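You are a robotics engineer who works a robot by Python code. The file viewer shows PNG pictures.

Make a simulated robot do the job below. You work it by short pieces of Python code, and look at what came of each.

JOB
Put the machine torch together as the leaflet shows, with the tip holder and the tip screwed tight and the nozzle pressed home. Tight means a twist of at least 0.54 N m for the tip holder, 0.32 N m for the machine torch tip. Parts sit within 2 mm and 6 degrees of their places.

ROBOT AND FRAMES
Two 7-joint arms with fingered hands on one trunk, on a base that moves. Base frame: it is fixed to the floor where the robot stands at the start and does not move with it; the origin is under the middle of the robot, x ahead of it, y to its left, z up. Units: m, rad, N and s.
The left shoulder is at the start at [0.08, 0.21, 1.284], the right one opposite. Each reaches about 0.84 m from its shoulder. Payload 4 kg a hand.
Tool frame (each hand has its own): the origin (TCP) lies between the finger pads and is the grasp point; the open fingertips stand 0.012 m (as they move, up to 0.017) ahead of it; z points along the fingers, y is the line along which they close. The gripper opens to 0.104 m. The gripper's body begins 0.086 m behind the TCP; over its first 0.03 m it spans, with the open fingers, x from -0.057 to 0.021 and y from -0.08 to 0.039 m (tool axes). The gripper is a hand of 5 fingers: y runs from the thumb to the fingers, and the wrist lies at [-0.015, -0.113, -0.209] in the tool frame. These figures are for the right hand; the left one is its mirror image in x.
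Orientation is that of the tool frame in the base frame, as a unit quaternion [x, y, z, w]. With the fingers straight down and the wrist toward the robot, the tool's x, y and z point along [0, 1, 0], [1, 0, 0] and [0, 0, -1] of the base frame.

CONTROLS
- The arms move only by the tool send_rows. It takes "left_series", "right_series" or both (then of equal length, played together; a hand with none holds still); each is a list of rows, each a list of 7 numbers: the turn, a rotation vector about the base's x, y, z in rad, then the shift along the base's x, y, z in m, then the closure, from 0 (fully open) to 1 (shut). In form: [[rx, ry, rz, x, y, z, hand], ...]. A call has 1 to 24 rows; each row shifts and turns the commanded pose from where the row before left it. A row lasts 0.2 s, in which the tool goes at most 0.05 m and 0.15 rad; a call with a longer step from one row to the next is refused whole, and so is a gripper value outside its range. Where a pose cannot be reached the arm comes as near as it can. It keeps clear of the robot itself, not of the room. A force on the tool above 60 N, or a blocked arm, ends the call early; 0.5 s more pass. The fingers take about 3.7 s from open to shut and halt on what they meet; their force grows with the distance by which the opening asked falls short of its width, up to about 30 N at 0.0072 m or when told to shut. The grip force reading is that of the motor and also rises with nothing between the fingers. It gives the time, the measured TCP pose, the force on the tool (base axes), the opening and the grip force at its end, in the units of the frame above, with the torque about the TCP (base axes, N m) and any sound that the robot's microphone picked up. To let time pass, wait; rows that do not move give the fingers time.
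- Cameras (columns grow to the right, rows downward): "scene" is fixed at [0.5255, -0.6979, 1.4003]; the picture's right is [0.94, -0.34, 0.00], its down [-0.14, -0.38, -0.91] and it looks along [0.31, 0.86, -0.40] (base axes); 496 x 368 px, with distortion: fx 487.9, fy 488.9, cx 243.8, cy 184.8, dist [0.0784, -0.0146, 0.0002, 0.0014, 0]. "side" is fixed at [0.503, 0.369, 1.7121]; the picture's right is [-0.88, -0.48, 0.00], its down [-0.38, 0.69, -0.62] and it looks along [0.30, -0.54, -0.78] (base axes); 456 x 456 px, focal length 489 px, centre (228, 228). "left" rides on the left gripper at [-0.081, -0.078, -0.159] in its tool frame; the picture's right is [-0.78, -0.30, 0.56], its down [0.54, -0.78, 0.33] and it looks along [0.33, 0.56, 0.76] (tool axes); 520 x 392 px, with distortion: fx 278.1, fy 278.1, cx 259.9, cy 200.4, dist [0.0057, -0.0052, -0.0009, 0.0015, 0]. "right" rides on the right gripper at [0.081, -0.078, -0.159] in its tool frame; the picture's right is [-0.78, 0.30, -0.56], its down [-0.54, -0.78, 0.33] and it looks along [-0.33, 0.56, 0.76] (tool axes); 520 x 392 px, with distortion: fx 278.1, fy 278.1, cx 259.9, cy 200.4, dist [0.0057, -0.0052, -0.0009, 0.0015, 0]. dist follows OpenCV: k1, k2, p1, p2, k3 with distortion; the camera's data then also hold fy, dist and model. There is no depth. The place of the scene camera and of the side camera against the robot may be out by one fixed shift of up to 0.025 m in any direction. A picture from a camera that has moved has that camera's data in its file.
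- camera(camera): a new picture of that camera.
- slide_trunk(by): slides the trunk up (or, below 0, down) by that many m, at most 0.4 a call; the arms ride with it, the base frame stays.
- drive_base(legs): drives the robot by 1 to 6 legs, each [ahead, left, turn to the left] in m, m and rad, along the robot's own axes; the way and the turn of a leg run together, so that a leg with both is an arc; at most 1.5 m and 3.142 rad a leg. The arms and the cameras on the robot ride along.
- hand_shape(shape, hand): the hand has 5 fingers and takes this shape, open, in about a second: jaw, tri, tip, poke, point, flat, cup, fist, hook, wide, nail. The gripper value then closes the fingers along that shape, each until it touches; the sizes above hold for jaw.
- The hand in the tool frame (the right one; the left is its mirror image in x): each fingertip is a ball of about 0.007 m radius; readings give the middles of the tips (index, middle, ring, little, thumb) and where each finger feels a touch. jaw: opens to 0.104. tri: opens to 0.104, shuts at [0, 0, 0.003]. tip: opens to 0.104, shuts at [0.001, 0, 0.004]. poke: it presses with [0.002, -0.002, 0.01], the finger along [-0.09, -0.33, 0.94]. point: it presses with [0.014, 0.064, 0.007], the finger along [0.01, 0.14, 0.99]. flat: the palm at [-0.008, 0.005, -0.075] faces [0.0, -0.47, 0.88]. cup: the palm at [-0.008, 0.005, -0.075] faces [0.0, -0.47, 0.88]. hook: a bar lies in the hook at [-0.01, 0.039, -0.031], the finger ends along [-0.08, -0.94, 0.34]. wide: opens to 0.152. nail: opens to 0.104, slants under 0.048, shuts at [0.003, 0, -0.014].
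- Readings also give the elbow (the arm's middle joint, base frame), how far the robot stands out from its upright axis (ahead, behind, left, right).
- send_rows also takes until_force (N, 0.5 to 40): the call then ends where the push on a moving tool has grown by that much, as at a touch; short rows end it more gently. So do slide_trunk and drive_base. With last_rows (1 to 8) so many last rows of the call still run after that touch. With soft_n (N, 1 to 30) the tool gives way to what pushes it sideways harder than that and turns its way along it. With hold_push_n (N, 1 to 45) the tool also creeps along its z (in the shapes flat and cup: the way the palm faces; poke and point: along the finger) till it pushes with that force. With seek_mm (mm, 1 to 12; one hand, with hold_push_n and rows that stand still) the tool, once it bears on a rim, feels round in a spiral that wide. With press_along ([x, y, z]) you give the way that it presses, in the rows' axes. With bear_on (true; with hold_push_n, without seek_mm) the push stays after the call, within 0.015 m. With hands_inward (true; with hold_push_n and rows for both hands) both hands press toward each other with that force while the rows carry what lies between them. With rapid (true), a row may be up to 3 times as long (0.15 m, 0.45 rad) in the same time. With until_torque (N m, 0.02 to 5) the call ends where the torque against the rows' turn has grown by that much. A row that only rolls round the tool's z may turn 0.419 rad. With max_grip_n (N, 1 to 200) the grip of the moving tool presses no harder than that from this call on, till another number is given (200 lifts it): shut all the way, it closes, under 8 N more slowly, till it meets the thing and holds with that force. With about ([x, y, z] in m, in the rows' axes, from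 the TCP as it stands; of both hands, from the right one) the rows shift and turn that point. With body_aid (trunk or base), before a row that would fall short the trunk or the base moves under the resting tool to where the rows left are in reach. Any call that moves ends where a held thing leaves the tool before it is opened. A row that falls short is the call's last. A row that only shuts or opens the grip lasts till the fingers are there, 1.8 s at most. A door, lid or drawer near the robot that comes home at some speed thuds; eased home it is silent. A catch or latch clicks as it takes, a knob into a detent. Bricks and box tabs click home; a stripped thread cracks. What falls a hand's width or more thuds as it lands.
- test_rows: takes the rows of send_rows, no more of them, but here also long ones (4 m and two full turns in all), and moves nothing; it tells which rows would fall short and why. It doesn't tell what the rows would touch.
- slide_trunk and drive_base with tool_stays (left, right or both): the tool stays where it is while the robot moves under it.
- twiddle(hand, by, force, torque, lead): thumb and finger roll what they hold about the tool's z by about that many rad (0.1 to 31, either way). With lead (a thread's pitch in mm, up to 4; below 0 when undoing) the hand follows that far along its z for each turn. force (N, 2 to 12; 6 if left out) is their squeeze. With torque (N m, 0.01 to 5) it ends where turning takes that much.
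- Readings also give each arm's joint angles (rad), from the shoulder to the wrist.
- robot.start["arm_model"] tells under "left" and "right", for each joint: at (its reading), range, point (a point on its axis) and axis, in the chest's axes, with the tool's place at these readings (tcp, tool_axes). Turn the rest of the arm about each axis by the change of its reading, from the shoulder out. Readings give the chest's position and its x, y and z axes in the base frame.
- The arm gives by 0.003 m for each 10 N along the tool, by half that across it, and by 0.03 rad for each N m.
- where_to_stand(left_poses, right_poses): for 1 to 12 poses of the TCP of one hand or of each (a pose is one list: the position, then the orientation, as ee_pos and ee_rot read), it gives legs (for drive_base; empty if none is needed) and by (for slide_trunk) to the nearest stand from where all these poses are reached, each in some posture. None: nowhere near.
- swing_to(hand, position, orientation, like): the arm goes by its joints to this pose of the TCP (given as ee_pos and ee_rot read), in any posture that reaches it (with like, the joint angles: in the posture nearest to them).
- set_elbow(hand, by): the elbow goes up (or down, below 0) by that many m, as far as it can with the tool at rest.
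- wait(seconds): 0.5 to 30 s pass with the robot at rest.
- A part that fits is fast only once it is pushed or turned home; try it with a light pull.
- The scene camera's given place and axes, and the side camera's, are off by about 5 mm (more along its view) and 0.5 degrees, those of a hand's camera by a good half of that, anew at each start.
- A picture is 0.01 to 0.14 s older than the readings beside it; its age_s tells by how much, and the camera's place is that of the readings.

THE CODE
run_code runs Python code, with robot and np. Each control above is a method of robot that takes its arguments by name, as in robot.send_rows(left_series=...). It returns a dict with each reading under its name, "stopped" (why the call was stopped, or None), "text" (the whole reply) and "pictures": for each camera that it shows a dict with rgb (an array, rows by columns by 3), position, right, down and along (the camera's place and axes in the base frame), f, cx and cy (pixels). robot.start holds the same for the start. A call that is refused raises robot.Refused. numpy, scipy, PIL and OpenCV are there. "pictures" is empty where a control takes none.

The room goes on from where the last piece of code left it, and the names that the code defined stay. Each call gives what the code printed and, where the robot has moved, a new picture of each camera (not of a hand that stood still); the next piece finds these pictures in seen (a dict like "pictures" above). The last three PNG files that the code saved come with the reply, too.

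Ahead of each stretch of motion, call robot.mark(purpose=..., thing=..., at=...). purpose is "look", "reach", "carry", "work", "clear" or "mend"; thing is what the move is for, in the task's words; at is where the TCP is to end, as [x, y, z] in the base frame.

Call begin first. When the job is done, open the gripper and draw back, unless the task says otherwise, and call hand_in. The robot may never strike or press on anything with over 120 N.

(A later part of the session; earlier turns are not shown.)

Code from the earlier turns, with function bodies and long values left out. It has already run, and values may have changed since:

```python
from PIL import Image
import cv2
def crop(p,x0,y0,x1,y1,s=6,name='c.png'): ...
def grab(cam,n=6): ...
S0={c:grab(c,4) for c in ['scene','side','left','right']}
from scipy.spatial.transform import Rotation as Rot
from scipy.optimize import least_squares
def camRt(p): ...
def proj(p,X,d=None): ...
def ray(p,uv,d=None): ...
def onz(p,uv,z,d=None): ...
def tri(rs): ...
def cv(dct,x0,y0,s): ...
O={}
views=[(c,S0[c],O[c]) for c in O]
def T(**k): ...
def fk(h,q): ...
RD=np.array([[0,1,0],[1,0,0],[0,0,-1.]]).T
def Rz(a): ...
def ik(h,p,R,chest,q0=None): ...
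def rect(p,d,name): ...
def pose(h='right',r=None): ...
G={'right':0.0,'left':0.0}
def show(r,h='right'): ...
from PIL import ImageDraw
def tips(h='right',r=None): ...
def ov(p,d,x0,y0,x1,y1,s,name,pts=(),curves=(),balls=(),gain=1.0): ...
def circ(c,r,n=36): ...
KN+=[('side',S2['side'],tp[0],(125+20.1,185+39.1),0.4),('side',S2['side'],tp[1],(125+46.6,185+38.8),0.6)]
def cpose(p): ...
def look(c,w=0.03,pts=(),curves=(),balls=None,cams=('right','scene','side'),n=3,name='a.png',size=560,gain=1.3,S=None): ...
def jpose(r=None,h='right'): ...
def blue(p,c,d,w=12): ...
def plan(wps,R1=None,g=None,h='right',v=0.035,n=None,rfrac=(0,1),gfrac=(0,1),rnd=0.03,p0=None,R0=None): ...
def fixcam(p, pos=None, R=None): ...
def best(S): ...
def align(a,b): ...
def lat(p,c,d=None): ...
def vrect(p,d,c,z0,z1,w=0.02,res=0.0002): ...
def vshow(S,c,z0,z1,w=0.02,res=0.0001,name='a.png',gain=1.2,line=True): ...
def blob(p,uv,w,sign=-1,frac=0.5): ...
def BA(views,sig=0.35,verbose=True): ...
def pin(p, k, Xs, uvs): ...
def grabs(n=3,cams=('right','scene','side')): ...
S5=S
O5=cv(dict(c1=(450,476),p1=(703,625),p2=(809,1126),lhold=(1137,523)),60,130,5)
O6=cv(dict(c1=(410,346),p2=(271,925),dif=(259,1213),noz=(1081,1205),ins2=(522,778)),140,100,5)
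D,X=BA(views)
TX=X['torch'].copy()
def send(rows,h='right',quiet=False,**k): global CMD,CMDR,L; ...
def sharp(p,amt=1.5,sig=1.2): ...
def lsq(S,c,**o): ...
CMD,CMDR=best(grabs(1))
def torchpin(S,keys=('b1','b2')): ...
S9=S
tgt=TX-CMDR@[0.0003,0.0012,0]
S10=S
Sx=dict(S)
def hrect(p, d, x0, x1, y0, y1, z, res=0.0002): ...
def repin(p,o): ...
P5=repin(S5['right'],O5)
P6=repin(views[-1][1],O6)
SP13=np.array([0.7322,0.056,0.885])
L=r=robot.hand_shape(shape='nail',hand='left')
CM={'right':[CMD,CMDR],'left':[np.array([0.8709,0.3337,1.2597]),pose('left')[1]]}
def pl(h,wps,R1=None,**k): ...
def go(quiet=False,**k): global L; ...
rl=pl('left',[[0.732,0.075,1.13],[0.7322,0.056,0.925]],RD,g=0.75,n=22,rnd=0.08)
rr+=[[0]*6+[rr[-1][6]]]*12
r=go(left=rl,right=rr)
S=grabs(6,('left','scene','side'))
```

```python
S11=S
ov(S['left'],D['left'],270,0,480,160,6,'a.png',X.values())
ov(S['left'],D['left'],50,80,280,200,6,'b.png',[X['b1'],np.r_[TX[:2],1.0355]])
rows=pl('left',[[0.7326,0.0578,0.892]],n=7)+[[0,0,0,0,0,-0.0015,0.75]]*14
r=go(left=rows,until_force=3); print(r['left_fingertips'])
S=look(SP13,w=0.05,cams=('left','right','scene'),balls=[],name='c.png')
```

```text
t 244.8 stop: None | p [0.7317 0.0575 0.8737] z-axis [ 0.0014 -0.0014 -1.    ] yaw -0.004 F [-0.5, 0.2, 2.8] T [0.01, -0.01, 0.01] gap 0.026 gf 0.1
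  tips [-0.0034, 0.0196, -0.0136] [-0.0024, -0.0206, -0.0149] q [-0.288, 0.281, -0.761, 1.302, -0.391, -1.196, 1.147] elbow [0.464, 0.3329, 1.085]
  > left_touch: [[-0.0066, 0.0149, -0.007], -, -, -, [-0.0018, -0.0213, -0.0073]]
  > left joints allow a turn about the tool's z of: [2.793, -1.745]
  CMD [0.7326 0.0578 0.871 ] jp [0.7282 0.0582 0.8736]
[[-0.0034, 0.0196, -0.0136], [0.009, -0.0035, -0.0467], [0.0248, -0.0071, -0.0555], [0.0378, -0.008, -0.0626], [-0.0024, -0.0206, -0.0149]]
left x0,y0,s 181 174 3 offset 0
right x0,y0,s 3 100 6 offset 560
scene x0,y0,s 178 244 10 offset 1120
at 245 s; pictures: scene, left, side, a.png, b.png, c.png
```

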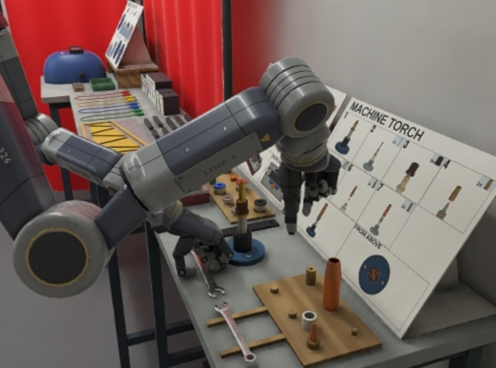

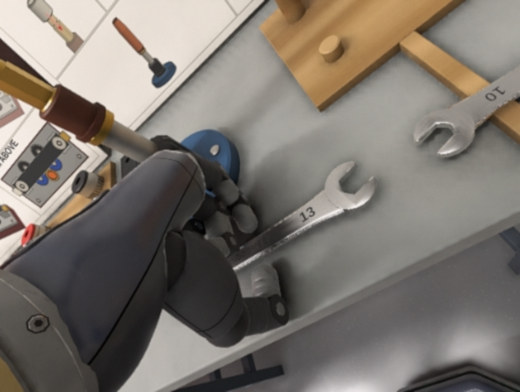

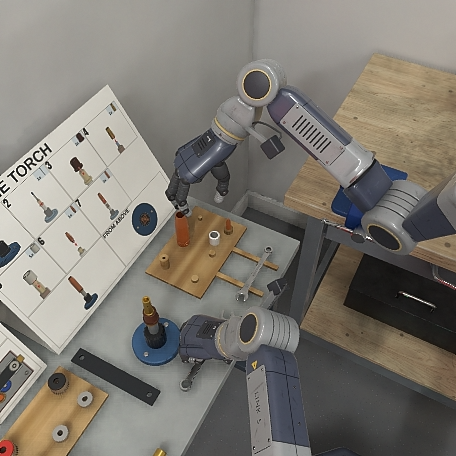

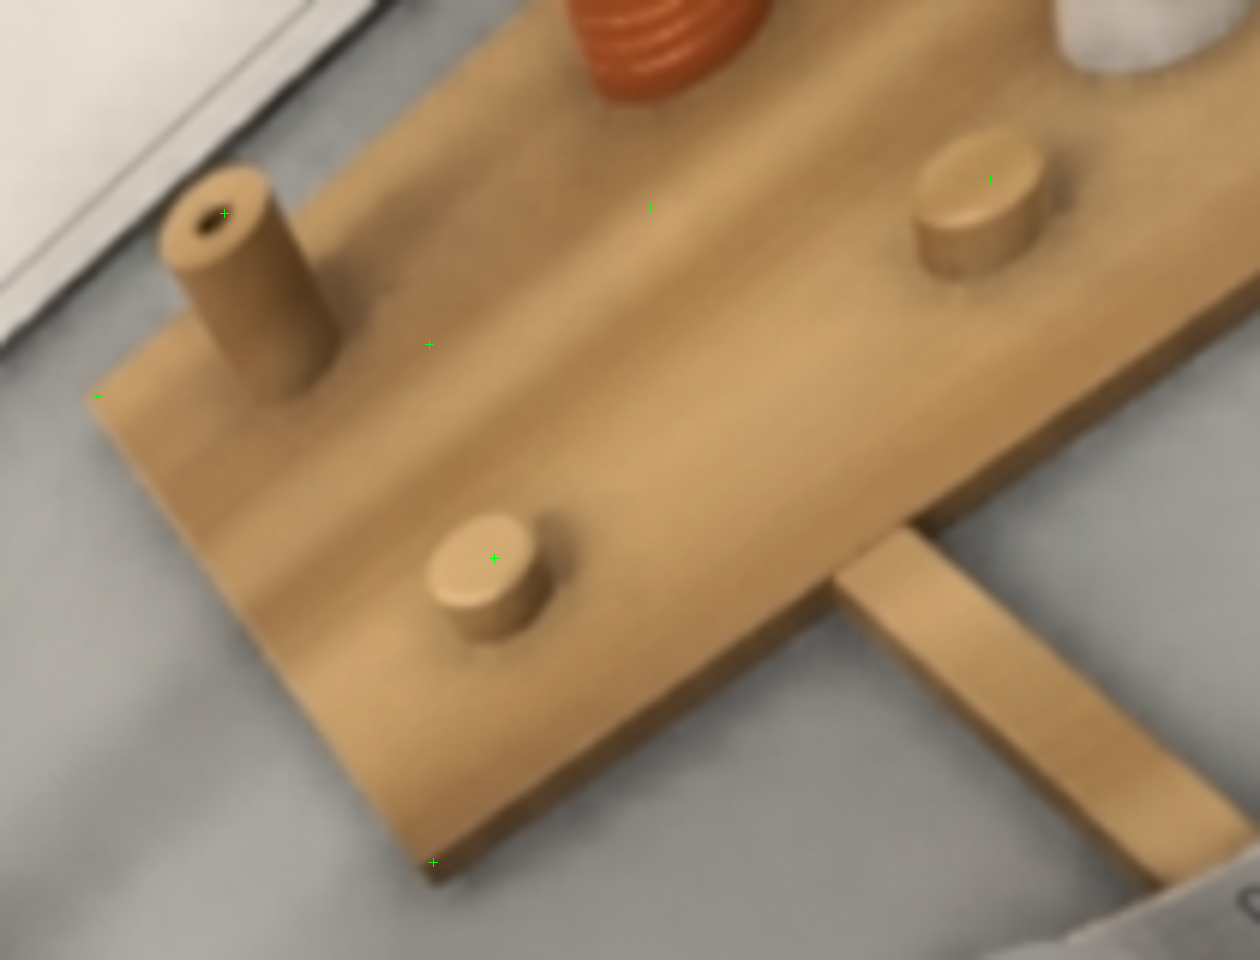

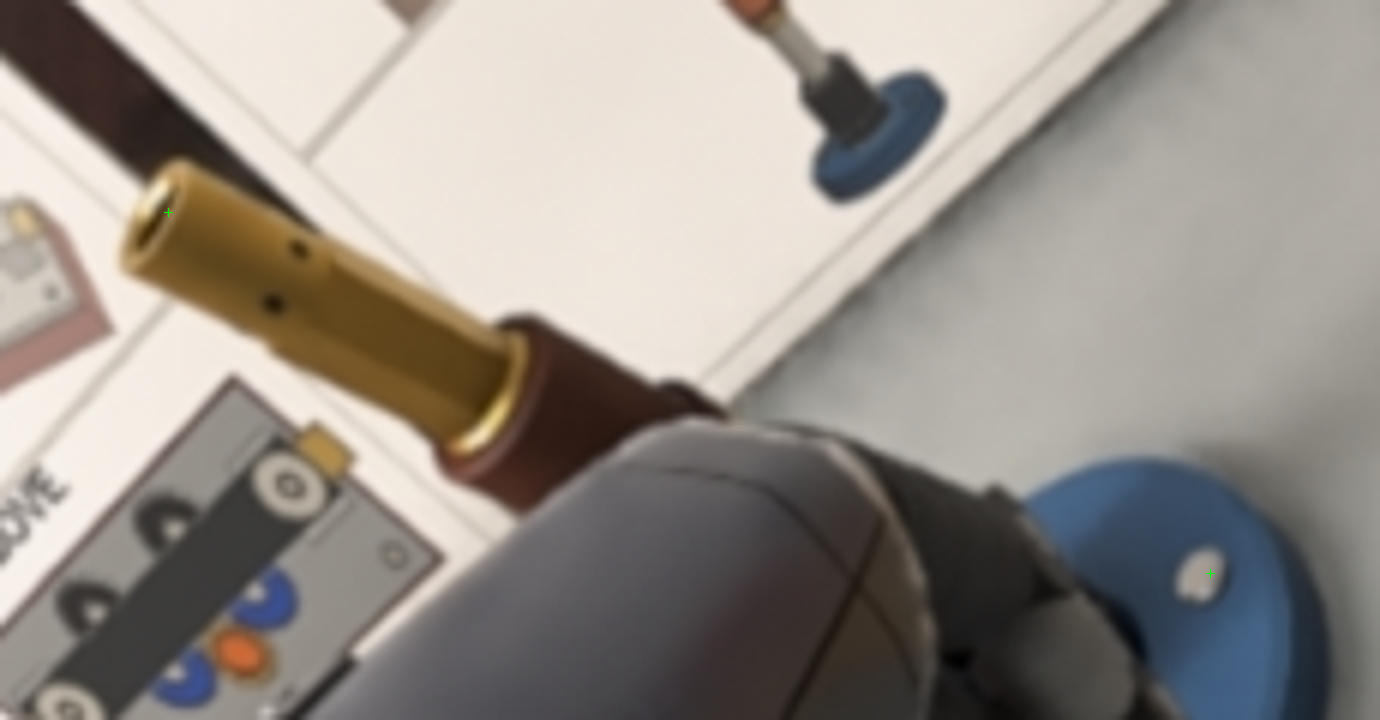

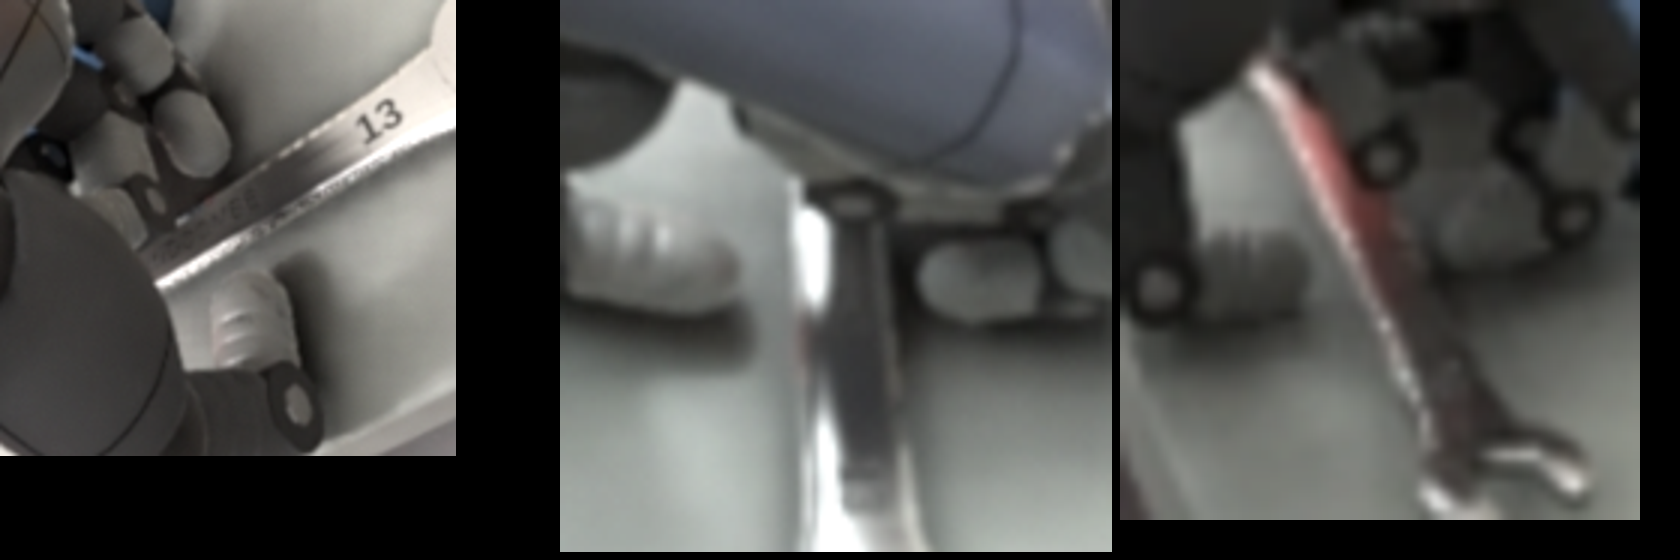

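```python
O11=cv(dict(lhold=(213,220),c4=(86,398),c1=(421,866),p1=(481,560),p2=(980,179)),270,0,6); O11.update(cv(dict(b1=(1201,575),thtop=(155,215)),50,80,6))
views.append(('left',S11['left'],O11))
KN.append(('left',S11['left'],np.r_[TX[:2],1.0355],O11['thtop'],0.3))
Dn,Xn=BA(views,verbose=False); print(Dn,Xn['torch'])
# keep the map; fit only the left camera to it
def fitleft(obs):
    def f(d): return np.r_[np.concatenate([((proj(p,np.array(Xs),d)-np.array(uv))/s).ravel() for p,Xs,uv,s in obs]),d/np.array([.005]*3+[.003]*3)]
    s=least_squares(f,D['left'],x_scale=0.001); print(s.x,np.abs(s.fun).max()); return s.x
X['thtop']=np.r_[TX[:2],1.0355]
LO=[(S0['left'],[X[k] for k in O['left']],list(O['left'].values()),0.5),(S11['left'],[X[k] for k in O11],list(O11.values()),0.5)]
D['left']=fitleft(LO)
r=go(left=[[0,0,0,0.0006,0,0,1.0]]*2+[[0,0,0,0,0,0,1.0]]*4,max_grip_n=8,hold_push_n=3); print(r['left_fingertips'])
S=look(SP13,w=0.05,cams=('left','right','scene'),balls=[],name='c.png')
```

```text
{'scene': array([ 0.0013, -0.0044, -0.0054,  0.0115, -0.0031,  0.0071]), 'side': array([-0.0025,  0.0029,  0.0016, -0.0127, -0.0021,  0.0049]), 'right': array([ 0.0019, -0.001 ,  0.0058,  0.0015,  0.0016,  0.0038]), 'left': array([-0.0011,  0.0019, -0.    ,  0.0017, -0.002 , -0.0002])} [0.8205 0.0901 1.0083]
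[-0.0011  0.0047  0.0006  0.0029 -0.0019 -0.0007] 1.370356691391521
t 247.0 stop: None | p [0.7325 0.0594 0.8731] z-axis [-0.0014 -0.0014 -1.    ] yaw -0.004 F [-0.4, 0.2, 3.4] T [-0.01, 0.01, 0.01] gap 0.0089 gf 5.1
  tips [-0.0027, 0.0101, -0.0144] [-0.0035, -0.0126, -0.0157] q [-0.288, 0.284, -0.759, 1.3, -0.386, -1.196, 1.145] elbow [0.4613, 0.333, 1.0834]
  > left_mean force: [-0.1, -0.23, 3.19]
  > left_touch: [[-0.0032, 0.0057, -0.0104], -, -, -, [-0.002, -0.008, -0.0116]]
  > right_mean force: [-0.02, 0.0, 0.08]
  > left joints allow a turn about the tool's z of: [2.793, -1.745]
  CMD [0.7338 0.0578 0.8731] jp [0.7291 0.0581 0.8738]
[[-0.0027, 0.0101, -0.0144], [0.0092, -0.0028, -0.0541], [0.0251, -0.0066, -0.0613], [0.0362, -0.0068, -0.0668], [-0.0035, -0.0126, -0.0157]]
left x0,y0,s 178 173 3 offset 0
right x0,y0,s 3 99 6 offset 560
scene x0,y0,s 178 244 10 offset 1120
at 247 s; pictures: scene, left, side, c.png
```

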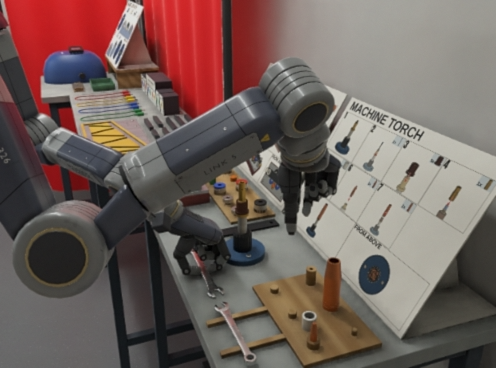

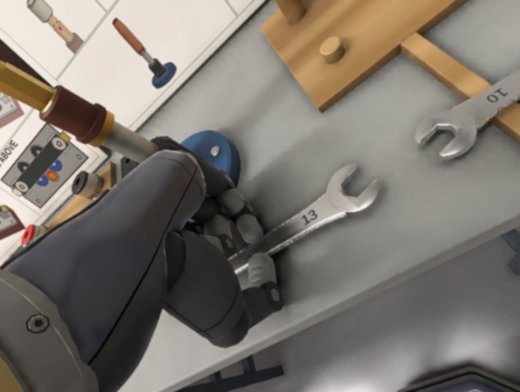

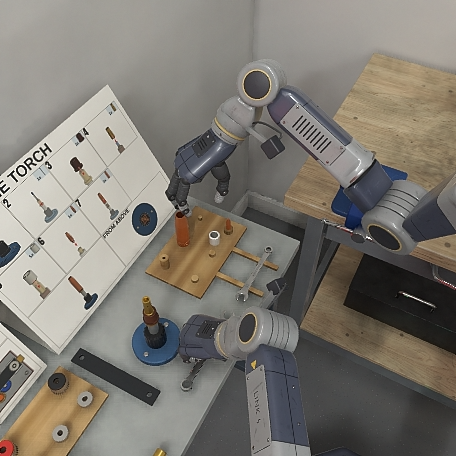

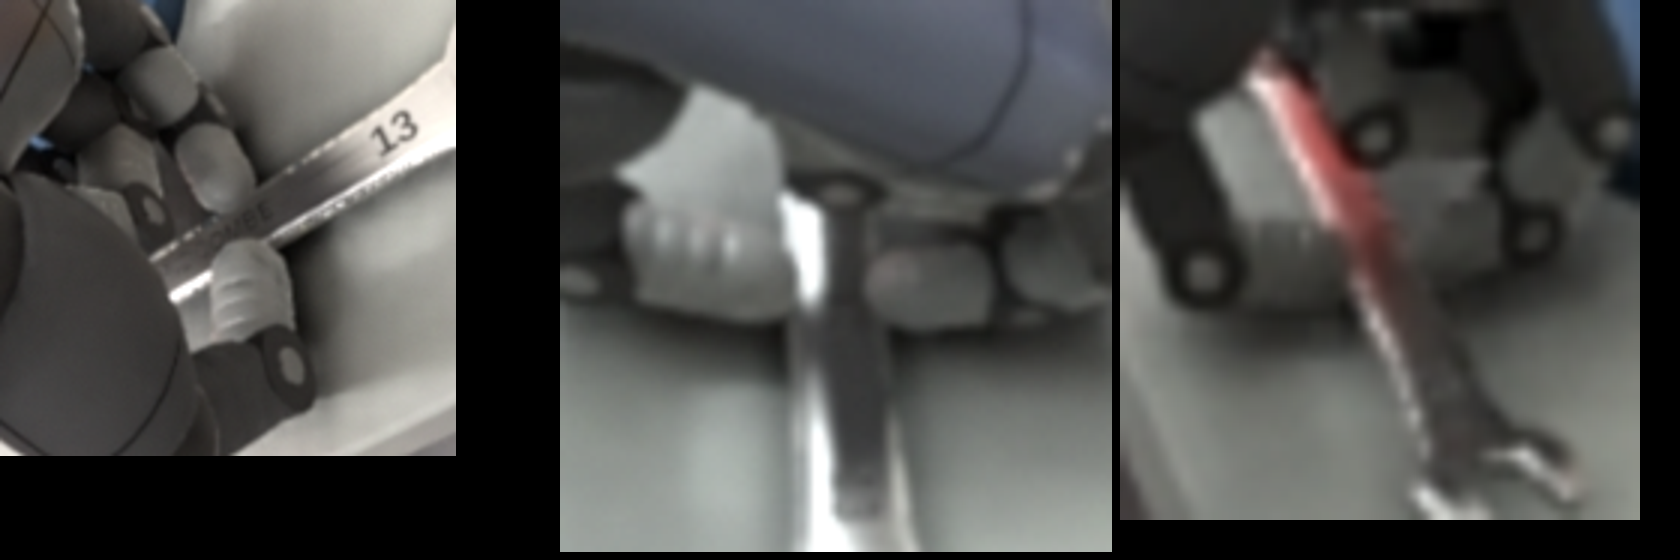

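```python
S12=S
robot.mark(purpose='carry',thing='13 mm spanner',at=[0.858,0.152,1.0])
r=go(left=[[0,0,0,0,0,0,1.0]]*2+[[0,0,0,0,0,0.003,1.0]]*5+[[0,0,0,0,0,0,1.0]]*3); print(r['left_fingertips'])
S=look(SP13,w=0.09,cams=('left','right','scene'),balls=[],name='c.png')
```

```text
t 249.5 stop: None | p [0.7325 0.0583 0.8876] z-axis [ 0.  0. -1.] yaw -0.004 F [0.1, 0.5, -0.5] T [0.03, 0.01, 0.01] gap 0.0059 gf 7.8
  tips [-0.0042, 0.0072, -0.0136] [-0.0021, -0.013, -0.0141] q [-0.286, 0.284, -0.754, 1.344, -0.38, -1.236, 1.121] elbow [0.4613, 0.333, 1.0834]
  > left_mean force: [-0.23, -0.38, -0.84]
  > left_touch: [[-0.0037, 0.0023, -0.0122], -, -, -, [-0.0022, -0.0088, -0.0076]]
  > right_mean force: [0.04, -0.14, -0.16]
  > left joints allow a turn about the tool's z of: [2.967, -1.745]
  CMD [0.7338 0.0578 0.8881] jp [0.7287 0.0589 0.8869]
[[-0.0042, 0.0072, -0.0136], [0.0093, -0.0029, -0.0562], [0.0252, -0.0051, -0.0631], [0.0367, -0.0055, -0.0689], [-0.0021, -0.013, -0.0141]]
left x0,y0,s 136 124 2 offset 0
right x0,y0,s -32 62 3 offset 560
scene x0,y0,s 156 222 5 offset 1120
at 249 s; pictures: scene, left, side, c.png
```

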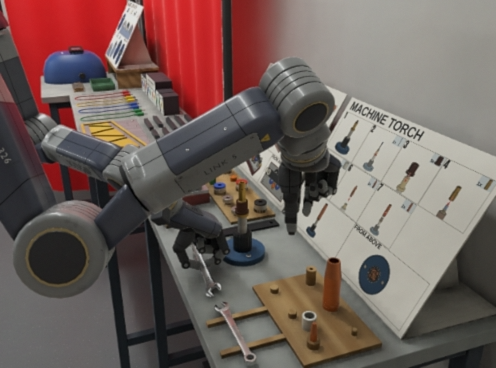

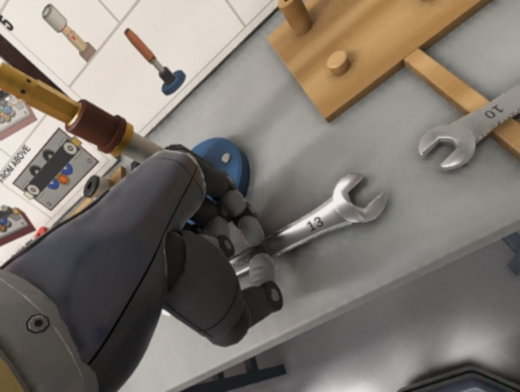

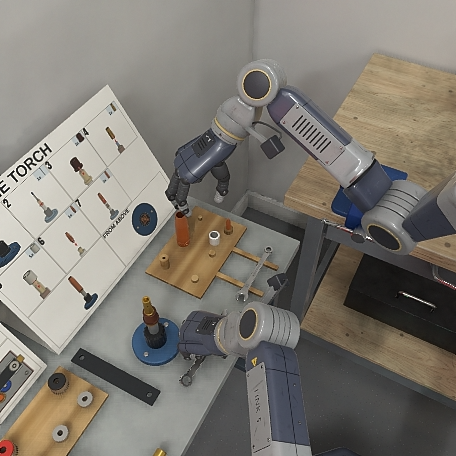

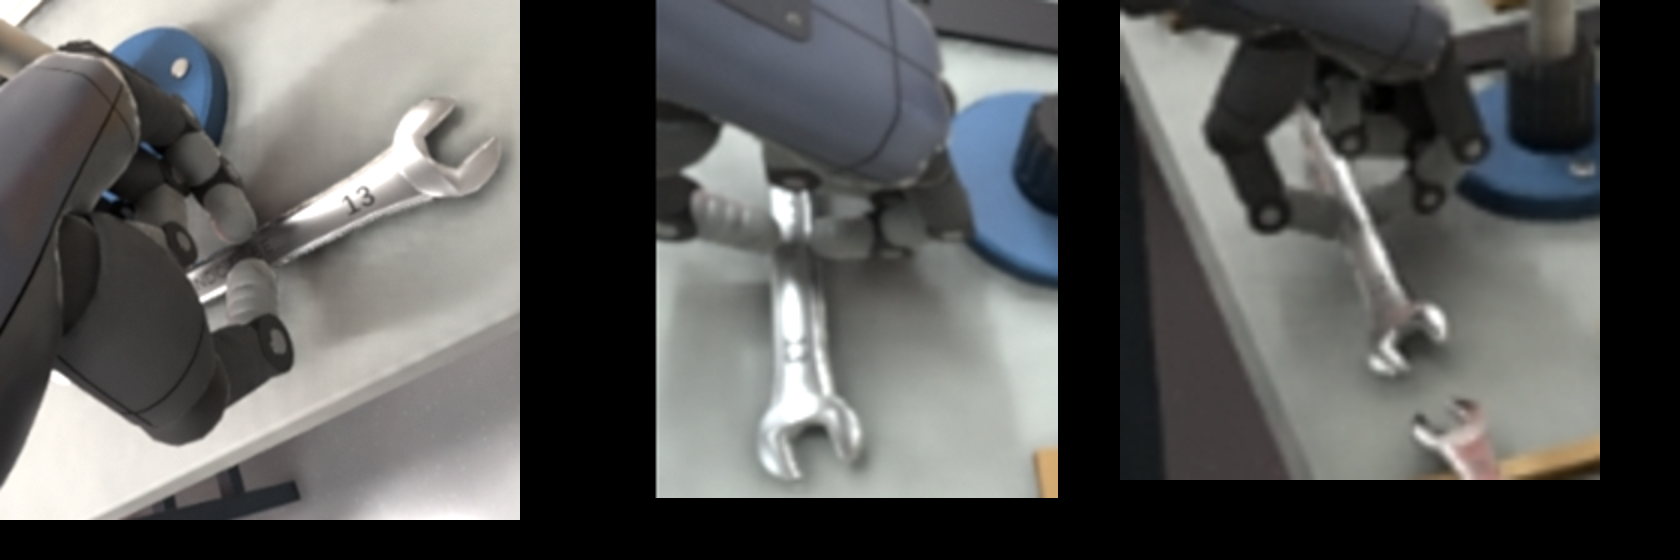

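```python
S13=grabs(5,('left','right','scene','side'))
# spanner outline in its own frame, from the top view (origin: handle middle at y=.056, top face)
def px2(u,v): return np.array([0.765-v*0.00015-0.7325,0.16-u*0.00015-0.056,0.0])
outl=np.array([px2(*q) for q in [(250,178),(700,176),(1000,170),(1085,158),(1110,125),(1165,107),(1215,115),(1228,136),(1140,163),(1135,215),(1170,252),(1254,229),(1245,270),(1210,297),(1165,303),(1105,280),(1000,263),(700,258),(250,262)]])
def dens(P,step=0.002): return np.vstack([np.linspace(a,b,max(2,int(np.linalg.norm(a-b)/step)),endpoint=False) for a,b in zip(P[:-1],P[1:])])
M13=np.vstack([dens(outl),circ(px2(178,221)+[0,0,0.002],0.0105),circ(px2(178,221)+[0,0,0.002],0.007)])
ov(S13['left'],D['left'],300,150,410,250,8,'a.png')
ov(S13['right'],D['right'],20,170,100,240,10,'b.png')
W=Image.new('RGB',(1400,700)); W.paste(ov(S13['scene'],D['scene'],195,272,230,307,20,None),(0,0)); W.paste(ov(S13['side'],D['side'],170,360,205,395,20,None,[X['lring']]),(700,0)); W.save('c.png')
```

```text
at 249 s; pictures: a.png, b.png, c.png
```

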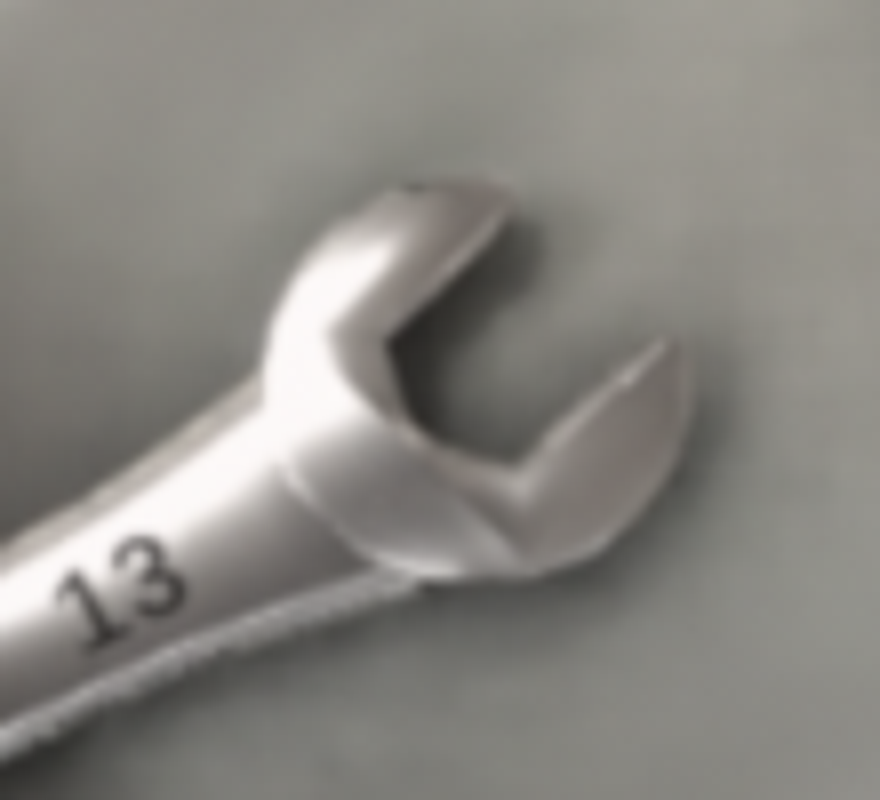

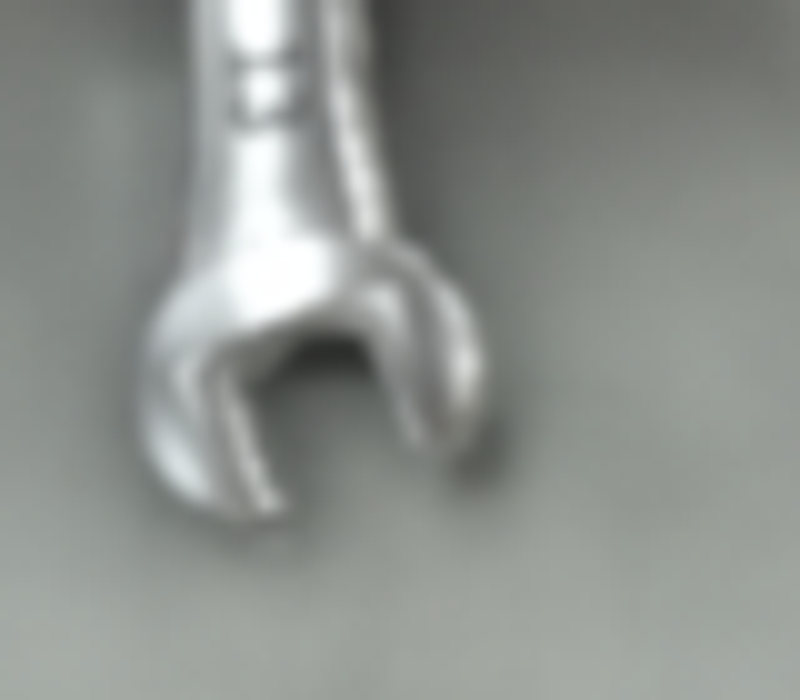

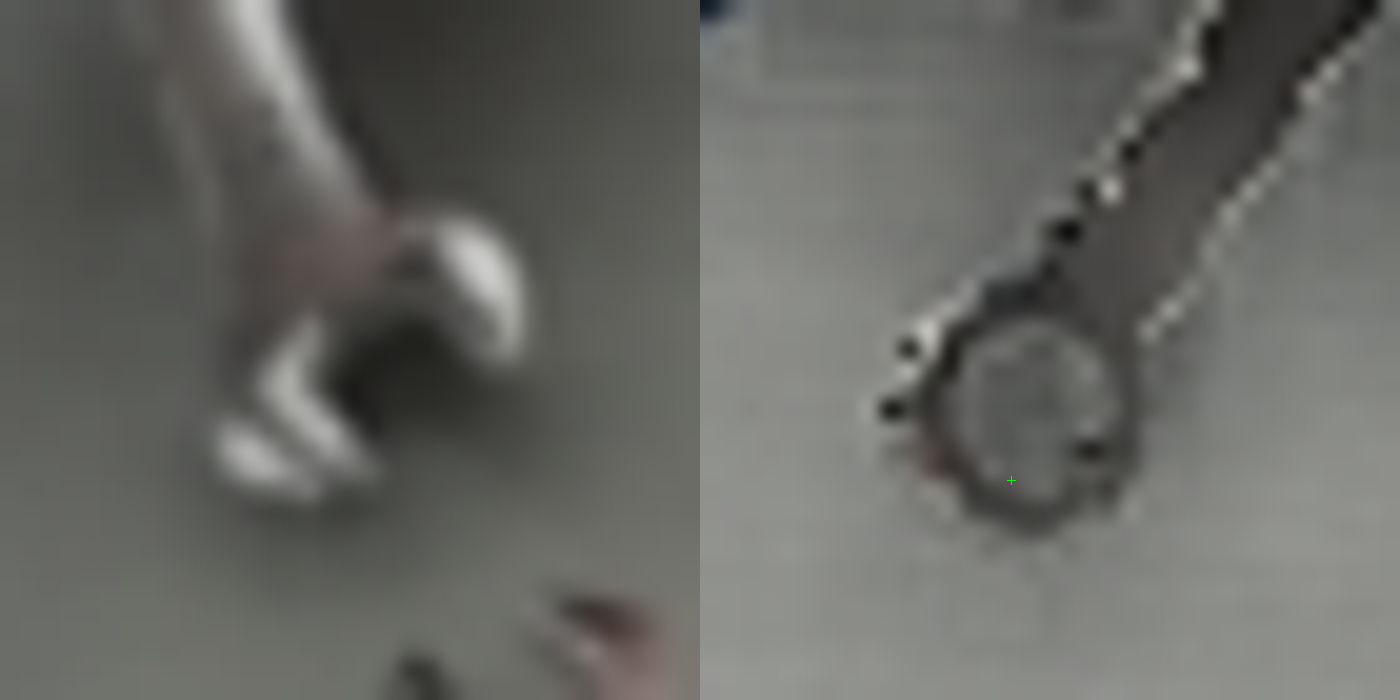

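```python
F13=dict(A=px2(1228,136),B=px2(1254,229),C=px2(1140,163),D=px2(1170,252),n=px2(967,217),r=px2(178,221)+[0,0,0.002])
def fitpose(S,obs,F,p0,R0,prior=None):
    def f(x):
        R=Rot.from_rotvec(x[3:]).as_matrix()@R0; r=[]
        for c,o in obs.items(): r.append((proj(S[c],np.array([p0+x[:3]+R@F[k] for k in o]),D[c])-np.array(list(o.values()))).ravel())
        return np.concatenate(r)
    s=least_squares(f,np.zeros(6),x_scale=[.001]*3+[.01]*3); R=Rot.from_rotvec(s.x[3:]).as_matrix()@R0
    print('pose',p0+s.x[:3],'euler deg (z,x,y)',Rot.from_matrix(R).as_euler('ZXY',degrees=True),'res',np.abs(s.fun).max().round(2)); return p0+s.x[:3],R
obs=dict(left=cv(dict(A=(515,200),B=(668,340),C=(385,340),D=(520,465),n=(122,593)),300,150,8),right=cv(dict(A=(425,440),B=(275,505),n=(265,95)),20,170,10),side=cv(dict(r=(338,405)),170,360,20))
ps,Rs=fitpose(S13,obs,F13,np.array([0.7325,0.056,0.9]),np.eye(3))
L=r=robot.wait(seconds=2.0); show(r,'left')
b=grab('left',3)
W=Image.new('RGB',(1800,700)); W.paste(ov(S13['left'],D['left'],220,160,400,300,5,None,curves=[ps+M13@Rs.T]),(0,0)); W.paste(ov(b,D['left'],220,160,400,300,5,None,curves=[ps+M13@Rs.T]),(900,0)); W.save('a.png')
```

```text
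pose [0.7283 0.0543 0.8985] euler deg (z,x,y) [ -1.6999   3.9632 -34.7167] res 1.36
t 251.5 stop: None | p [0.7325 0.0582 0.8875] z-axis [ 0.  0. -1.] yaw -0.004 F [0.6, -0.1, -0.4] T [-0.03, 0.05, 0.02] gap 0.0053 gf 8.0
  tips [-0.0042, 0.0072, -0.0136] [-0.0021, -0.013, -0.0141] q [-0.286, 0.284, -0.754, 1.344, -0.38, -1.236, 1.122] elbow [0.4637, 0.3326, 1.0828]
  > left_mean force: [0.2, 0.04, -0.56]
  > left_touch: [[-0.003, 0.0046, -0.0121], -, -, -, [-0.0006, -0.008, -0.0072]]
  > right_mean force: [-0.02, 0.02, -0.08]
at 251 s; pictures: scene, side, a.png
```

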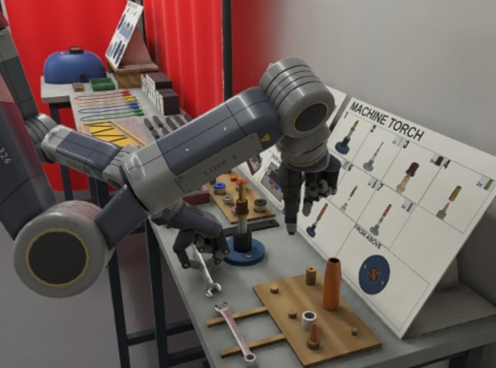

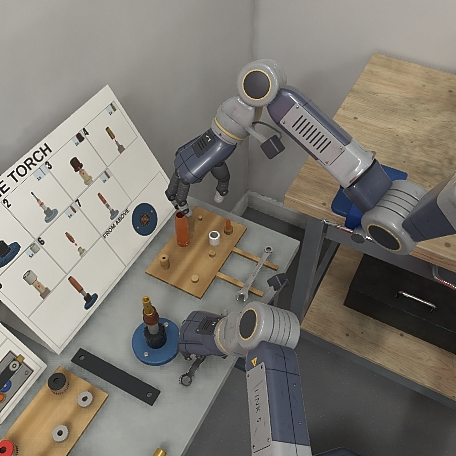

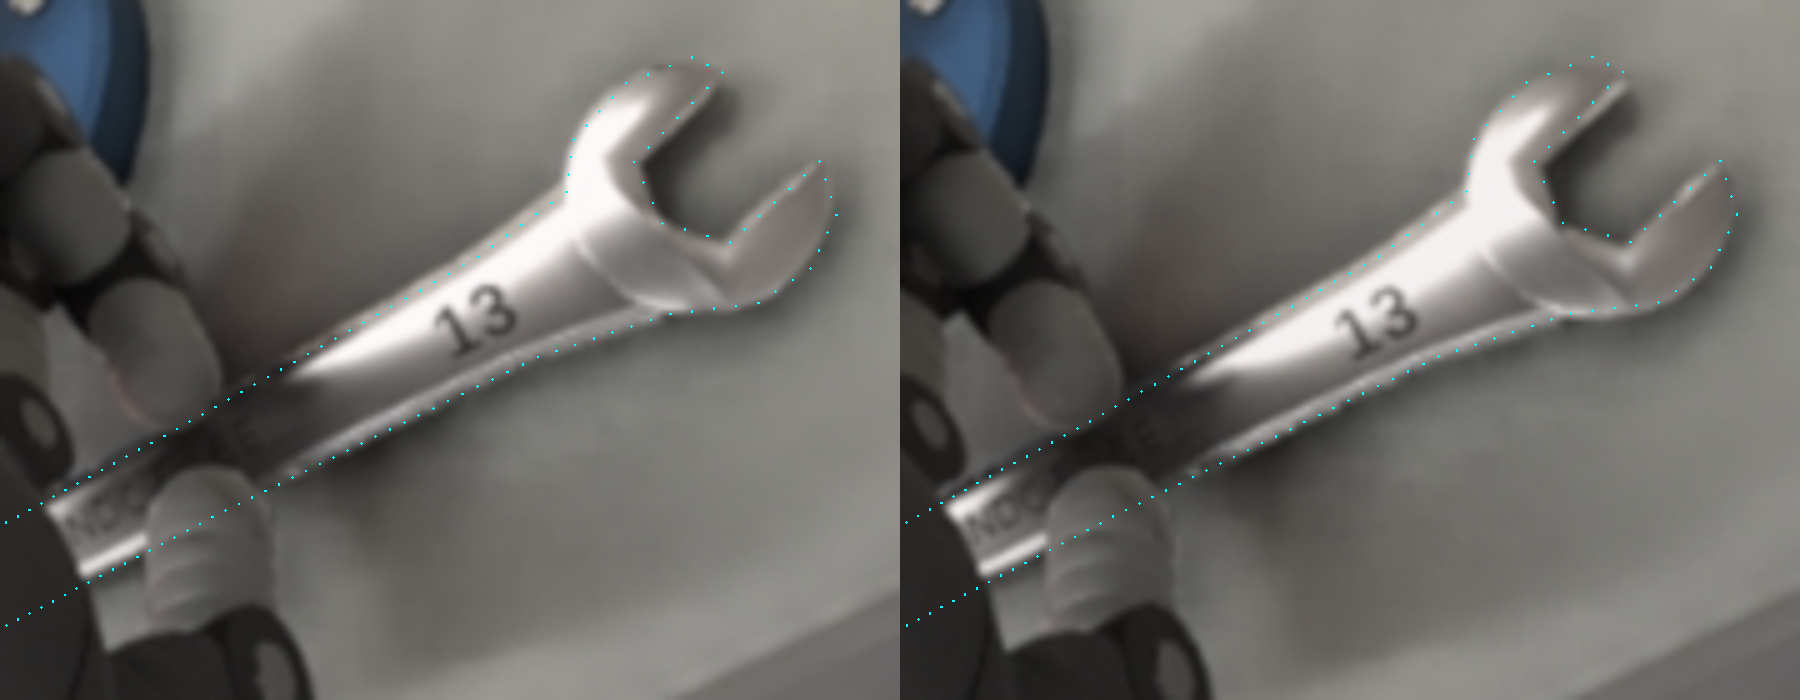

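```python
def topview(p,k,z,name,x0=0.66,x1=0.88,y0=-0.22,y1=0.16,res=0.00025,curves=()):
    im=Image.fromarray(hrect(p,D[k],x0,x1,y0,y1,z,res)); dr=ImageDraw.Draw(im)
    for x in np.arange(np.ceil(x0*50)/50,x1,0.02):
        dr.text((2,(x1-x)/res-5),'%.2f'%x,fill=(255,255,0))
        for y in np.arange(np.ceil(y0*50)/50,y1,0.02):
            u,v=(y1-y)/res,(x1-x)/res; dr.ellipse([u-1.5,v-1.5,u+1.5,v+1.5],fill=(255,255,0)); dr.text((u-12,2),'%.2f'%y,fill=(255,255,0))
    for c in curves:
        for q in c: u,v=(y1-q[1])/res,(x1-q[0])/res; dr.ellipse([u-1,v-1,u+1,v+1],fill=(0,255,255))
    if name: im.save(name)
    return im
cs=[np.array([0.7283+0.015*s,0.0543-0.041*s,0])+M13@Rz(np.radians(-1.7-43.3*min(1,s*1.15))).T for s in (0.35,0.7,1)]
topview(P6,'right',0.882,'a.png',curves=cs+[circ(TX,0.045,80),circ(TX,0.019)])
vshow({'right':P6,'scene':S0['scene'],'left':S0['left']},TX,0.84,0.96,w=0.055,res=0.0002,name='b.png')
ov(P6,D['right'],240,70,330,165,10,'c.png',curves=[circ(np.r_[TX[:2],z],0.044,90) for z in (0.881,0.894)])
```

```text
right lateral [ 0.9858 -0.168 ] centre px 275
scene lateral [ 0.9411 -0.3382] centre px 825
left lateral [-0.0889 -0.996 ] centre px 1375
at 251 s; pictures: a.png, b.png, c.png
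```

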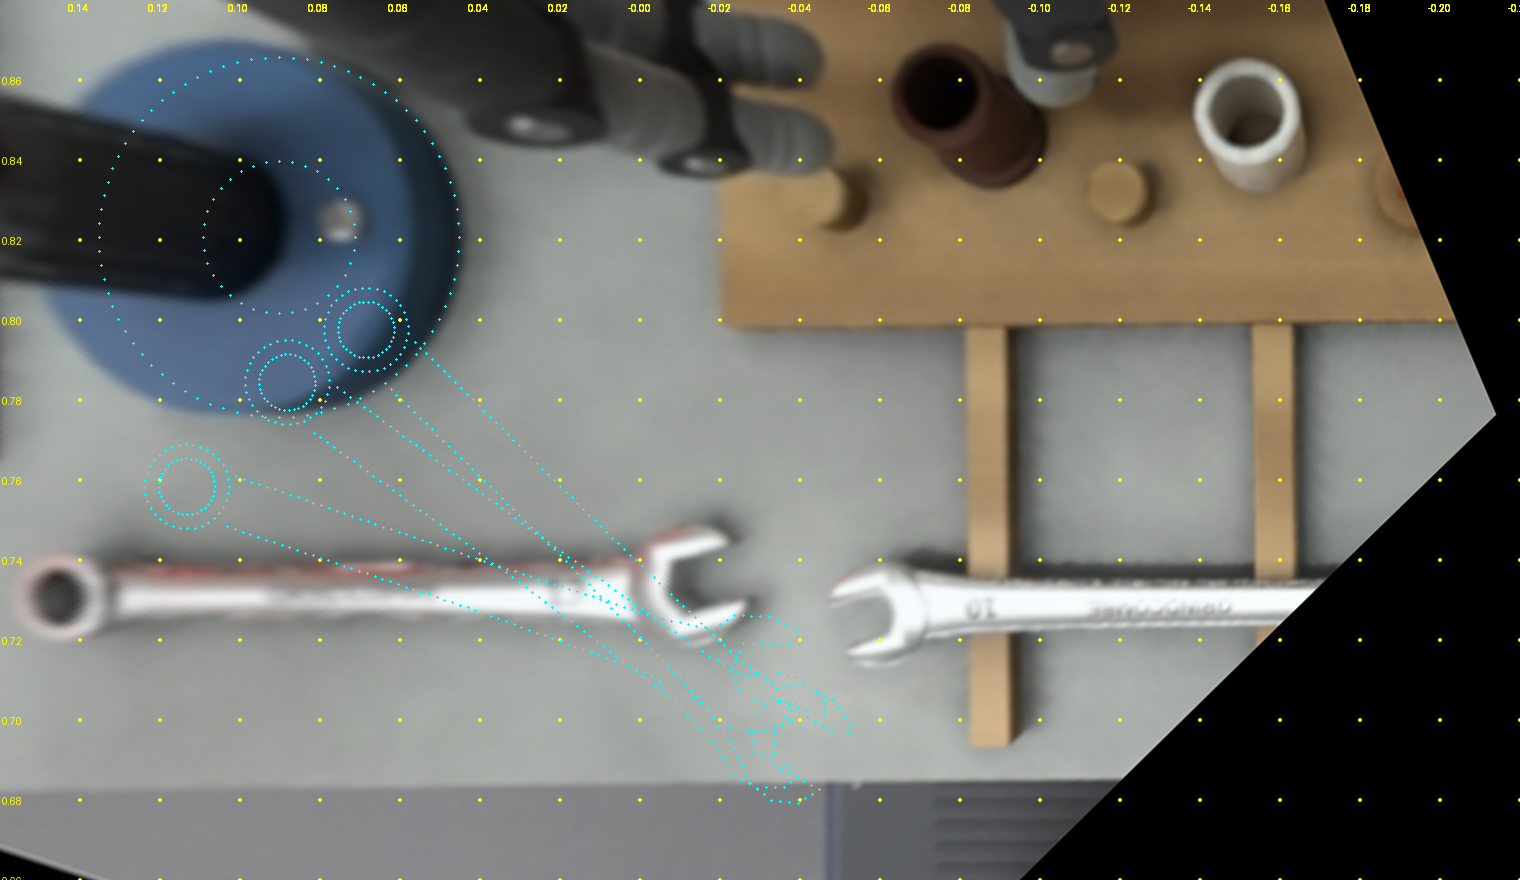

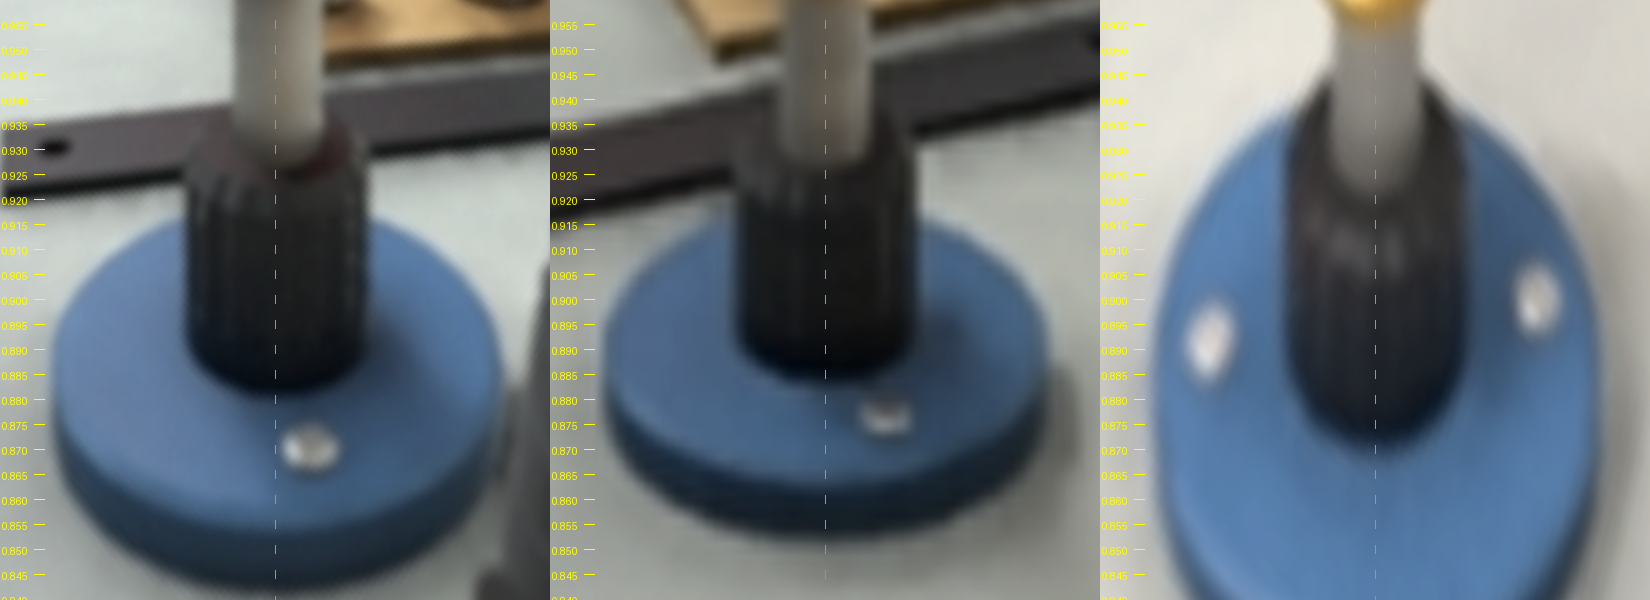

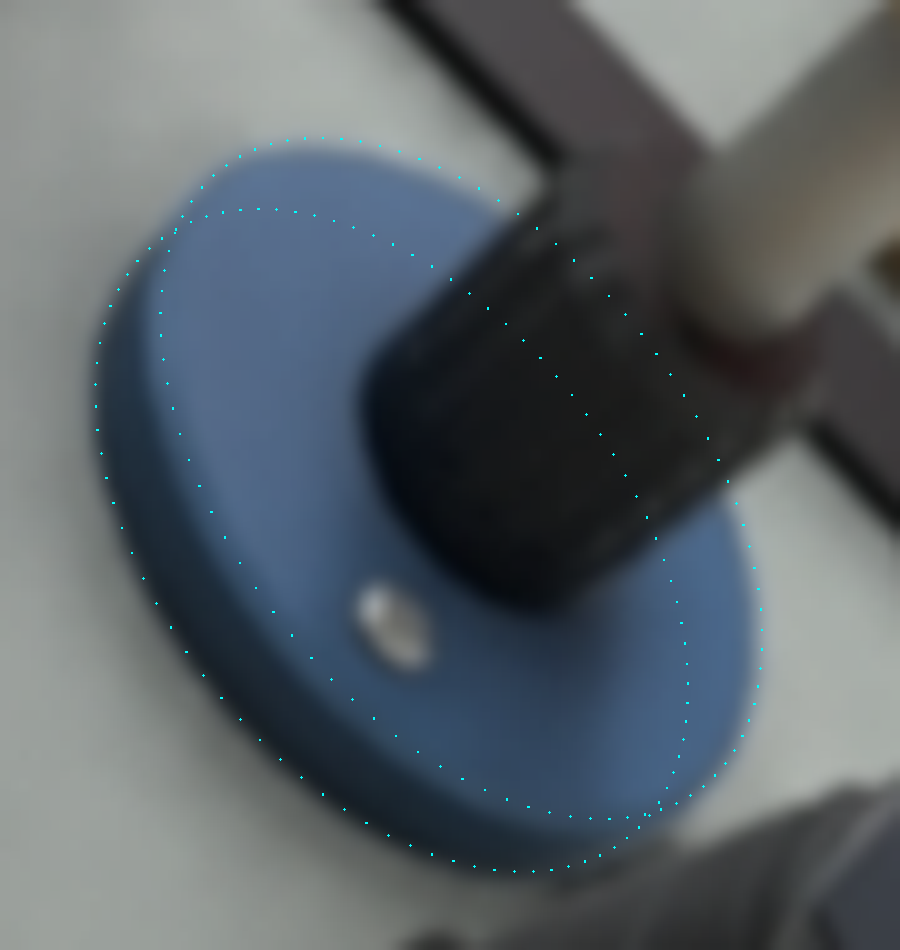

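```python
robot.mark(purpose='mend',thing='13 mm spanner',at=[0.785,-0.008,0.885])
r=go(left=pl('left',[[0.7345,0.055,0.902],[0.741,0.043,0.907]],n=6,rnd=0.008))
S=grabs(4,('left','right','scene','side'))
pp=ps+CM['left'][0]-[0.7338,0.0578,0.8881]
S=look(pp,w=0.1,cams=('left','right','scene'),balls=[],name='c.png',S=S,curves=[pp+M13@Rs.T],size=620)
```

```text
t 252.9 stop: None | p [0.7394 0.0437 0.9054] z-axis [ 0.  0. -1.] yaw -0.004 F [0.8, -0.6, 0.0] T [0.04, 0.04, 0.0] gap 0.0052 gf 8.0
  tips [-0.0042, 0.0072, -0.0136] [-0.0021, -0.013, -0.0141] q [-0.33, 0.353, -0.745, 1.337, -0.339, -1.295, 1.126] elbow [0.4818, 0.327, 1.0864]
  > left_touch: [[-0.0025, 0.0045, -0.0123], -, -, -, [-0.0011, -0.0083, -0.0066]]
  > left joints allow a turn about the tool's z of: [2.793, -1.745]
  CMD [0.741 0.043 0.907] jp [0.7371 0.0448 0.9062]
left x0,y0,s 104 99 2 offset 0
right x0,y0,s -45 44 3 offset 620
scene x0,y0,s 152 204 5 offset 1240
at 253 s; pictures: scene, left, side, c.png
```

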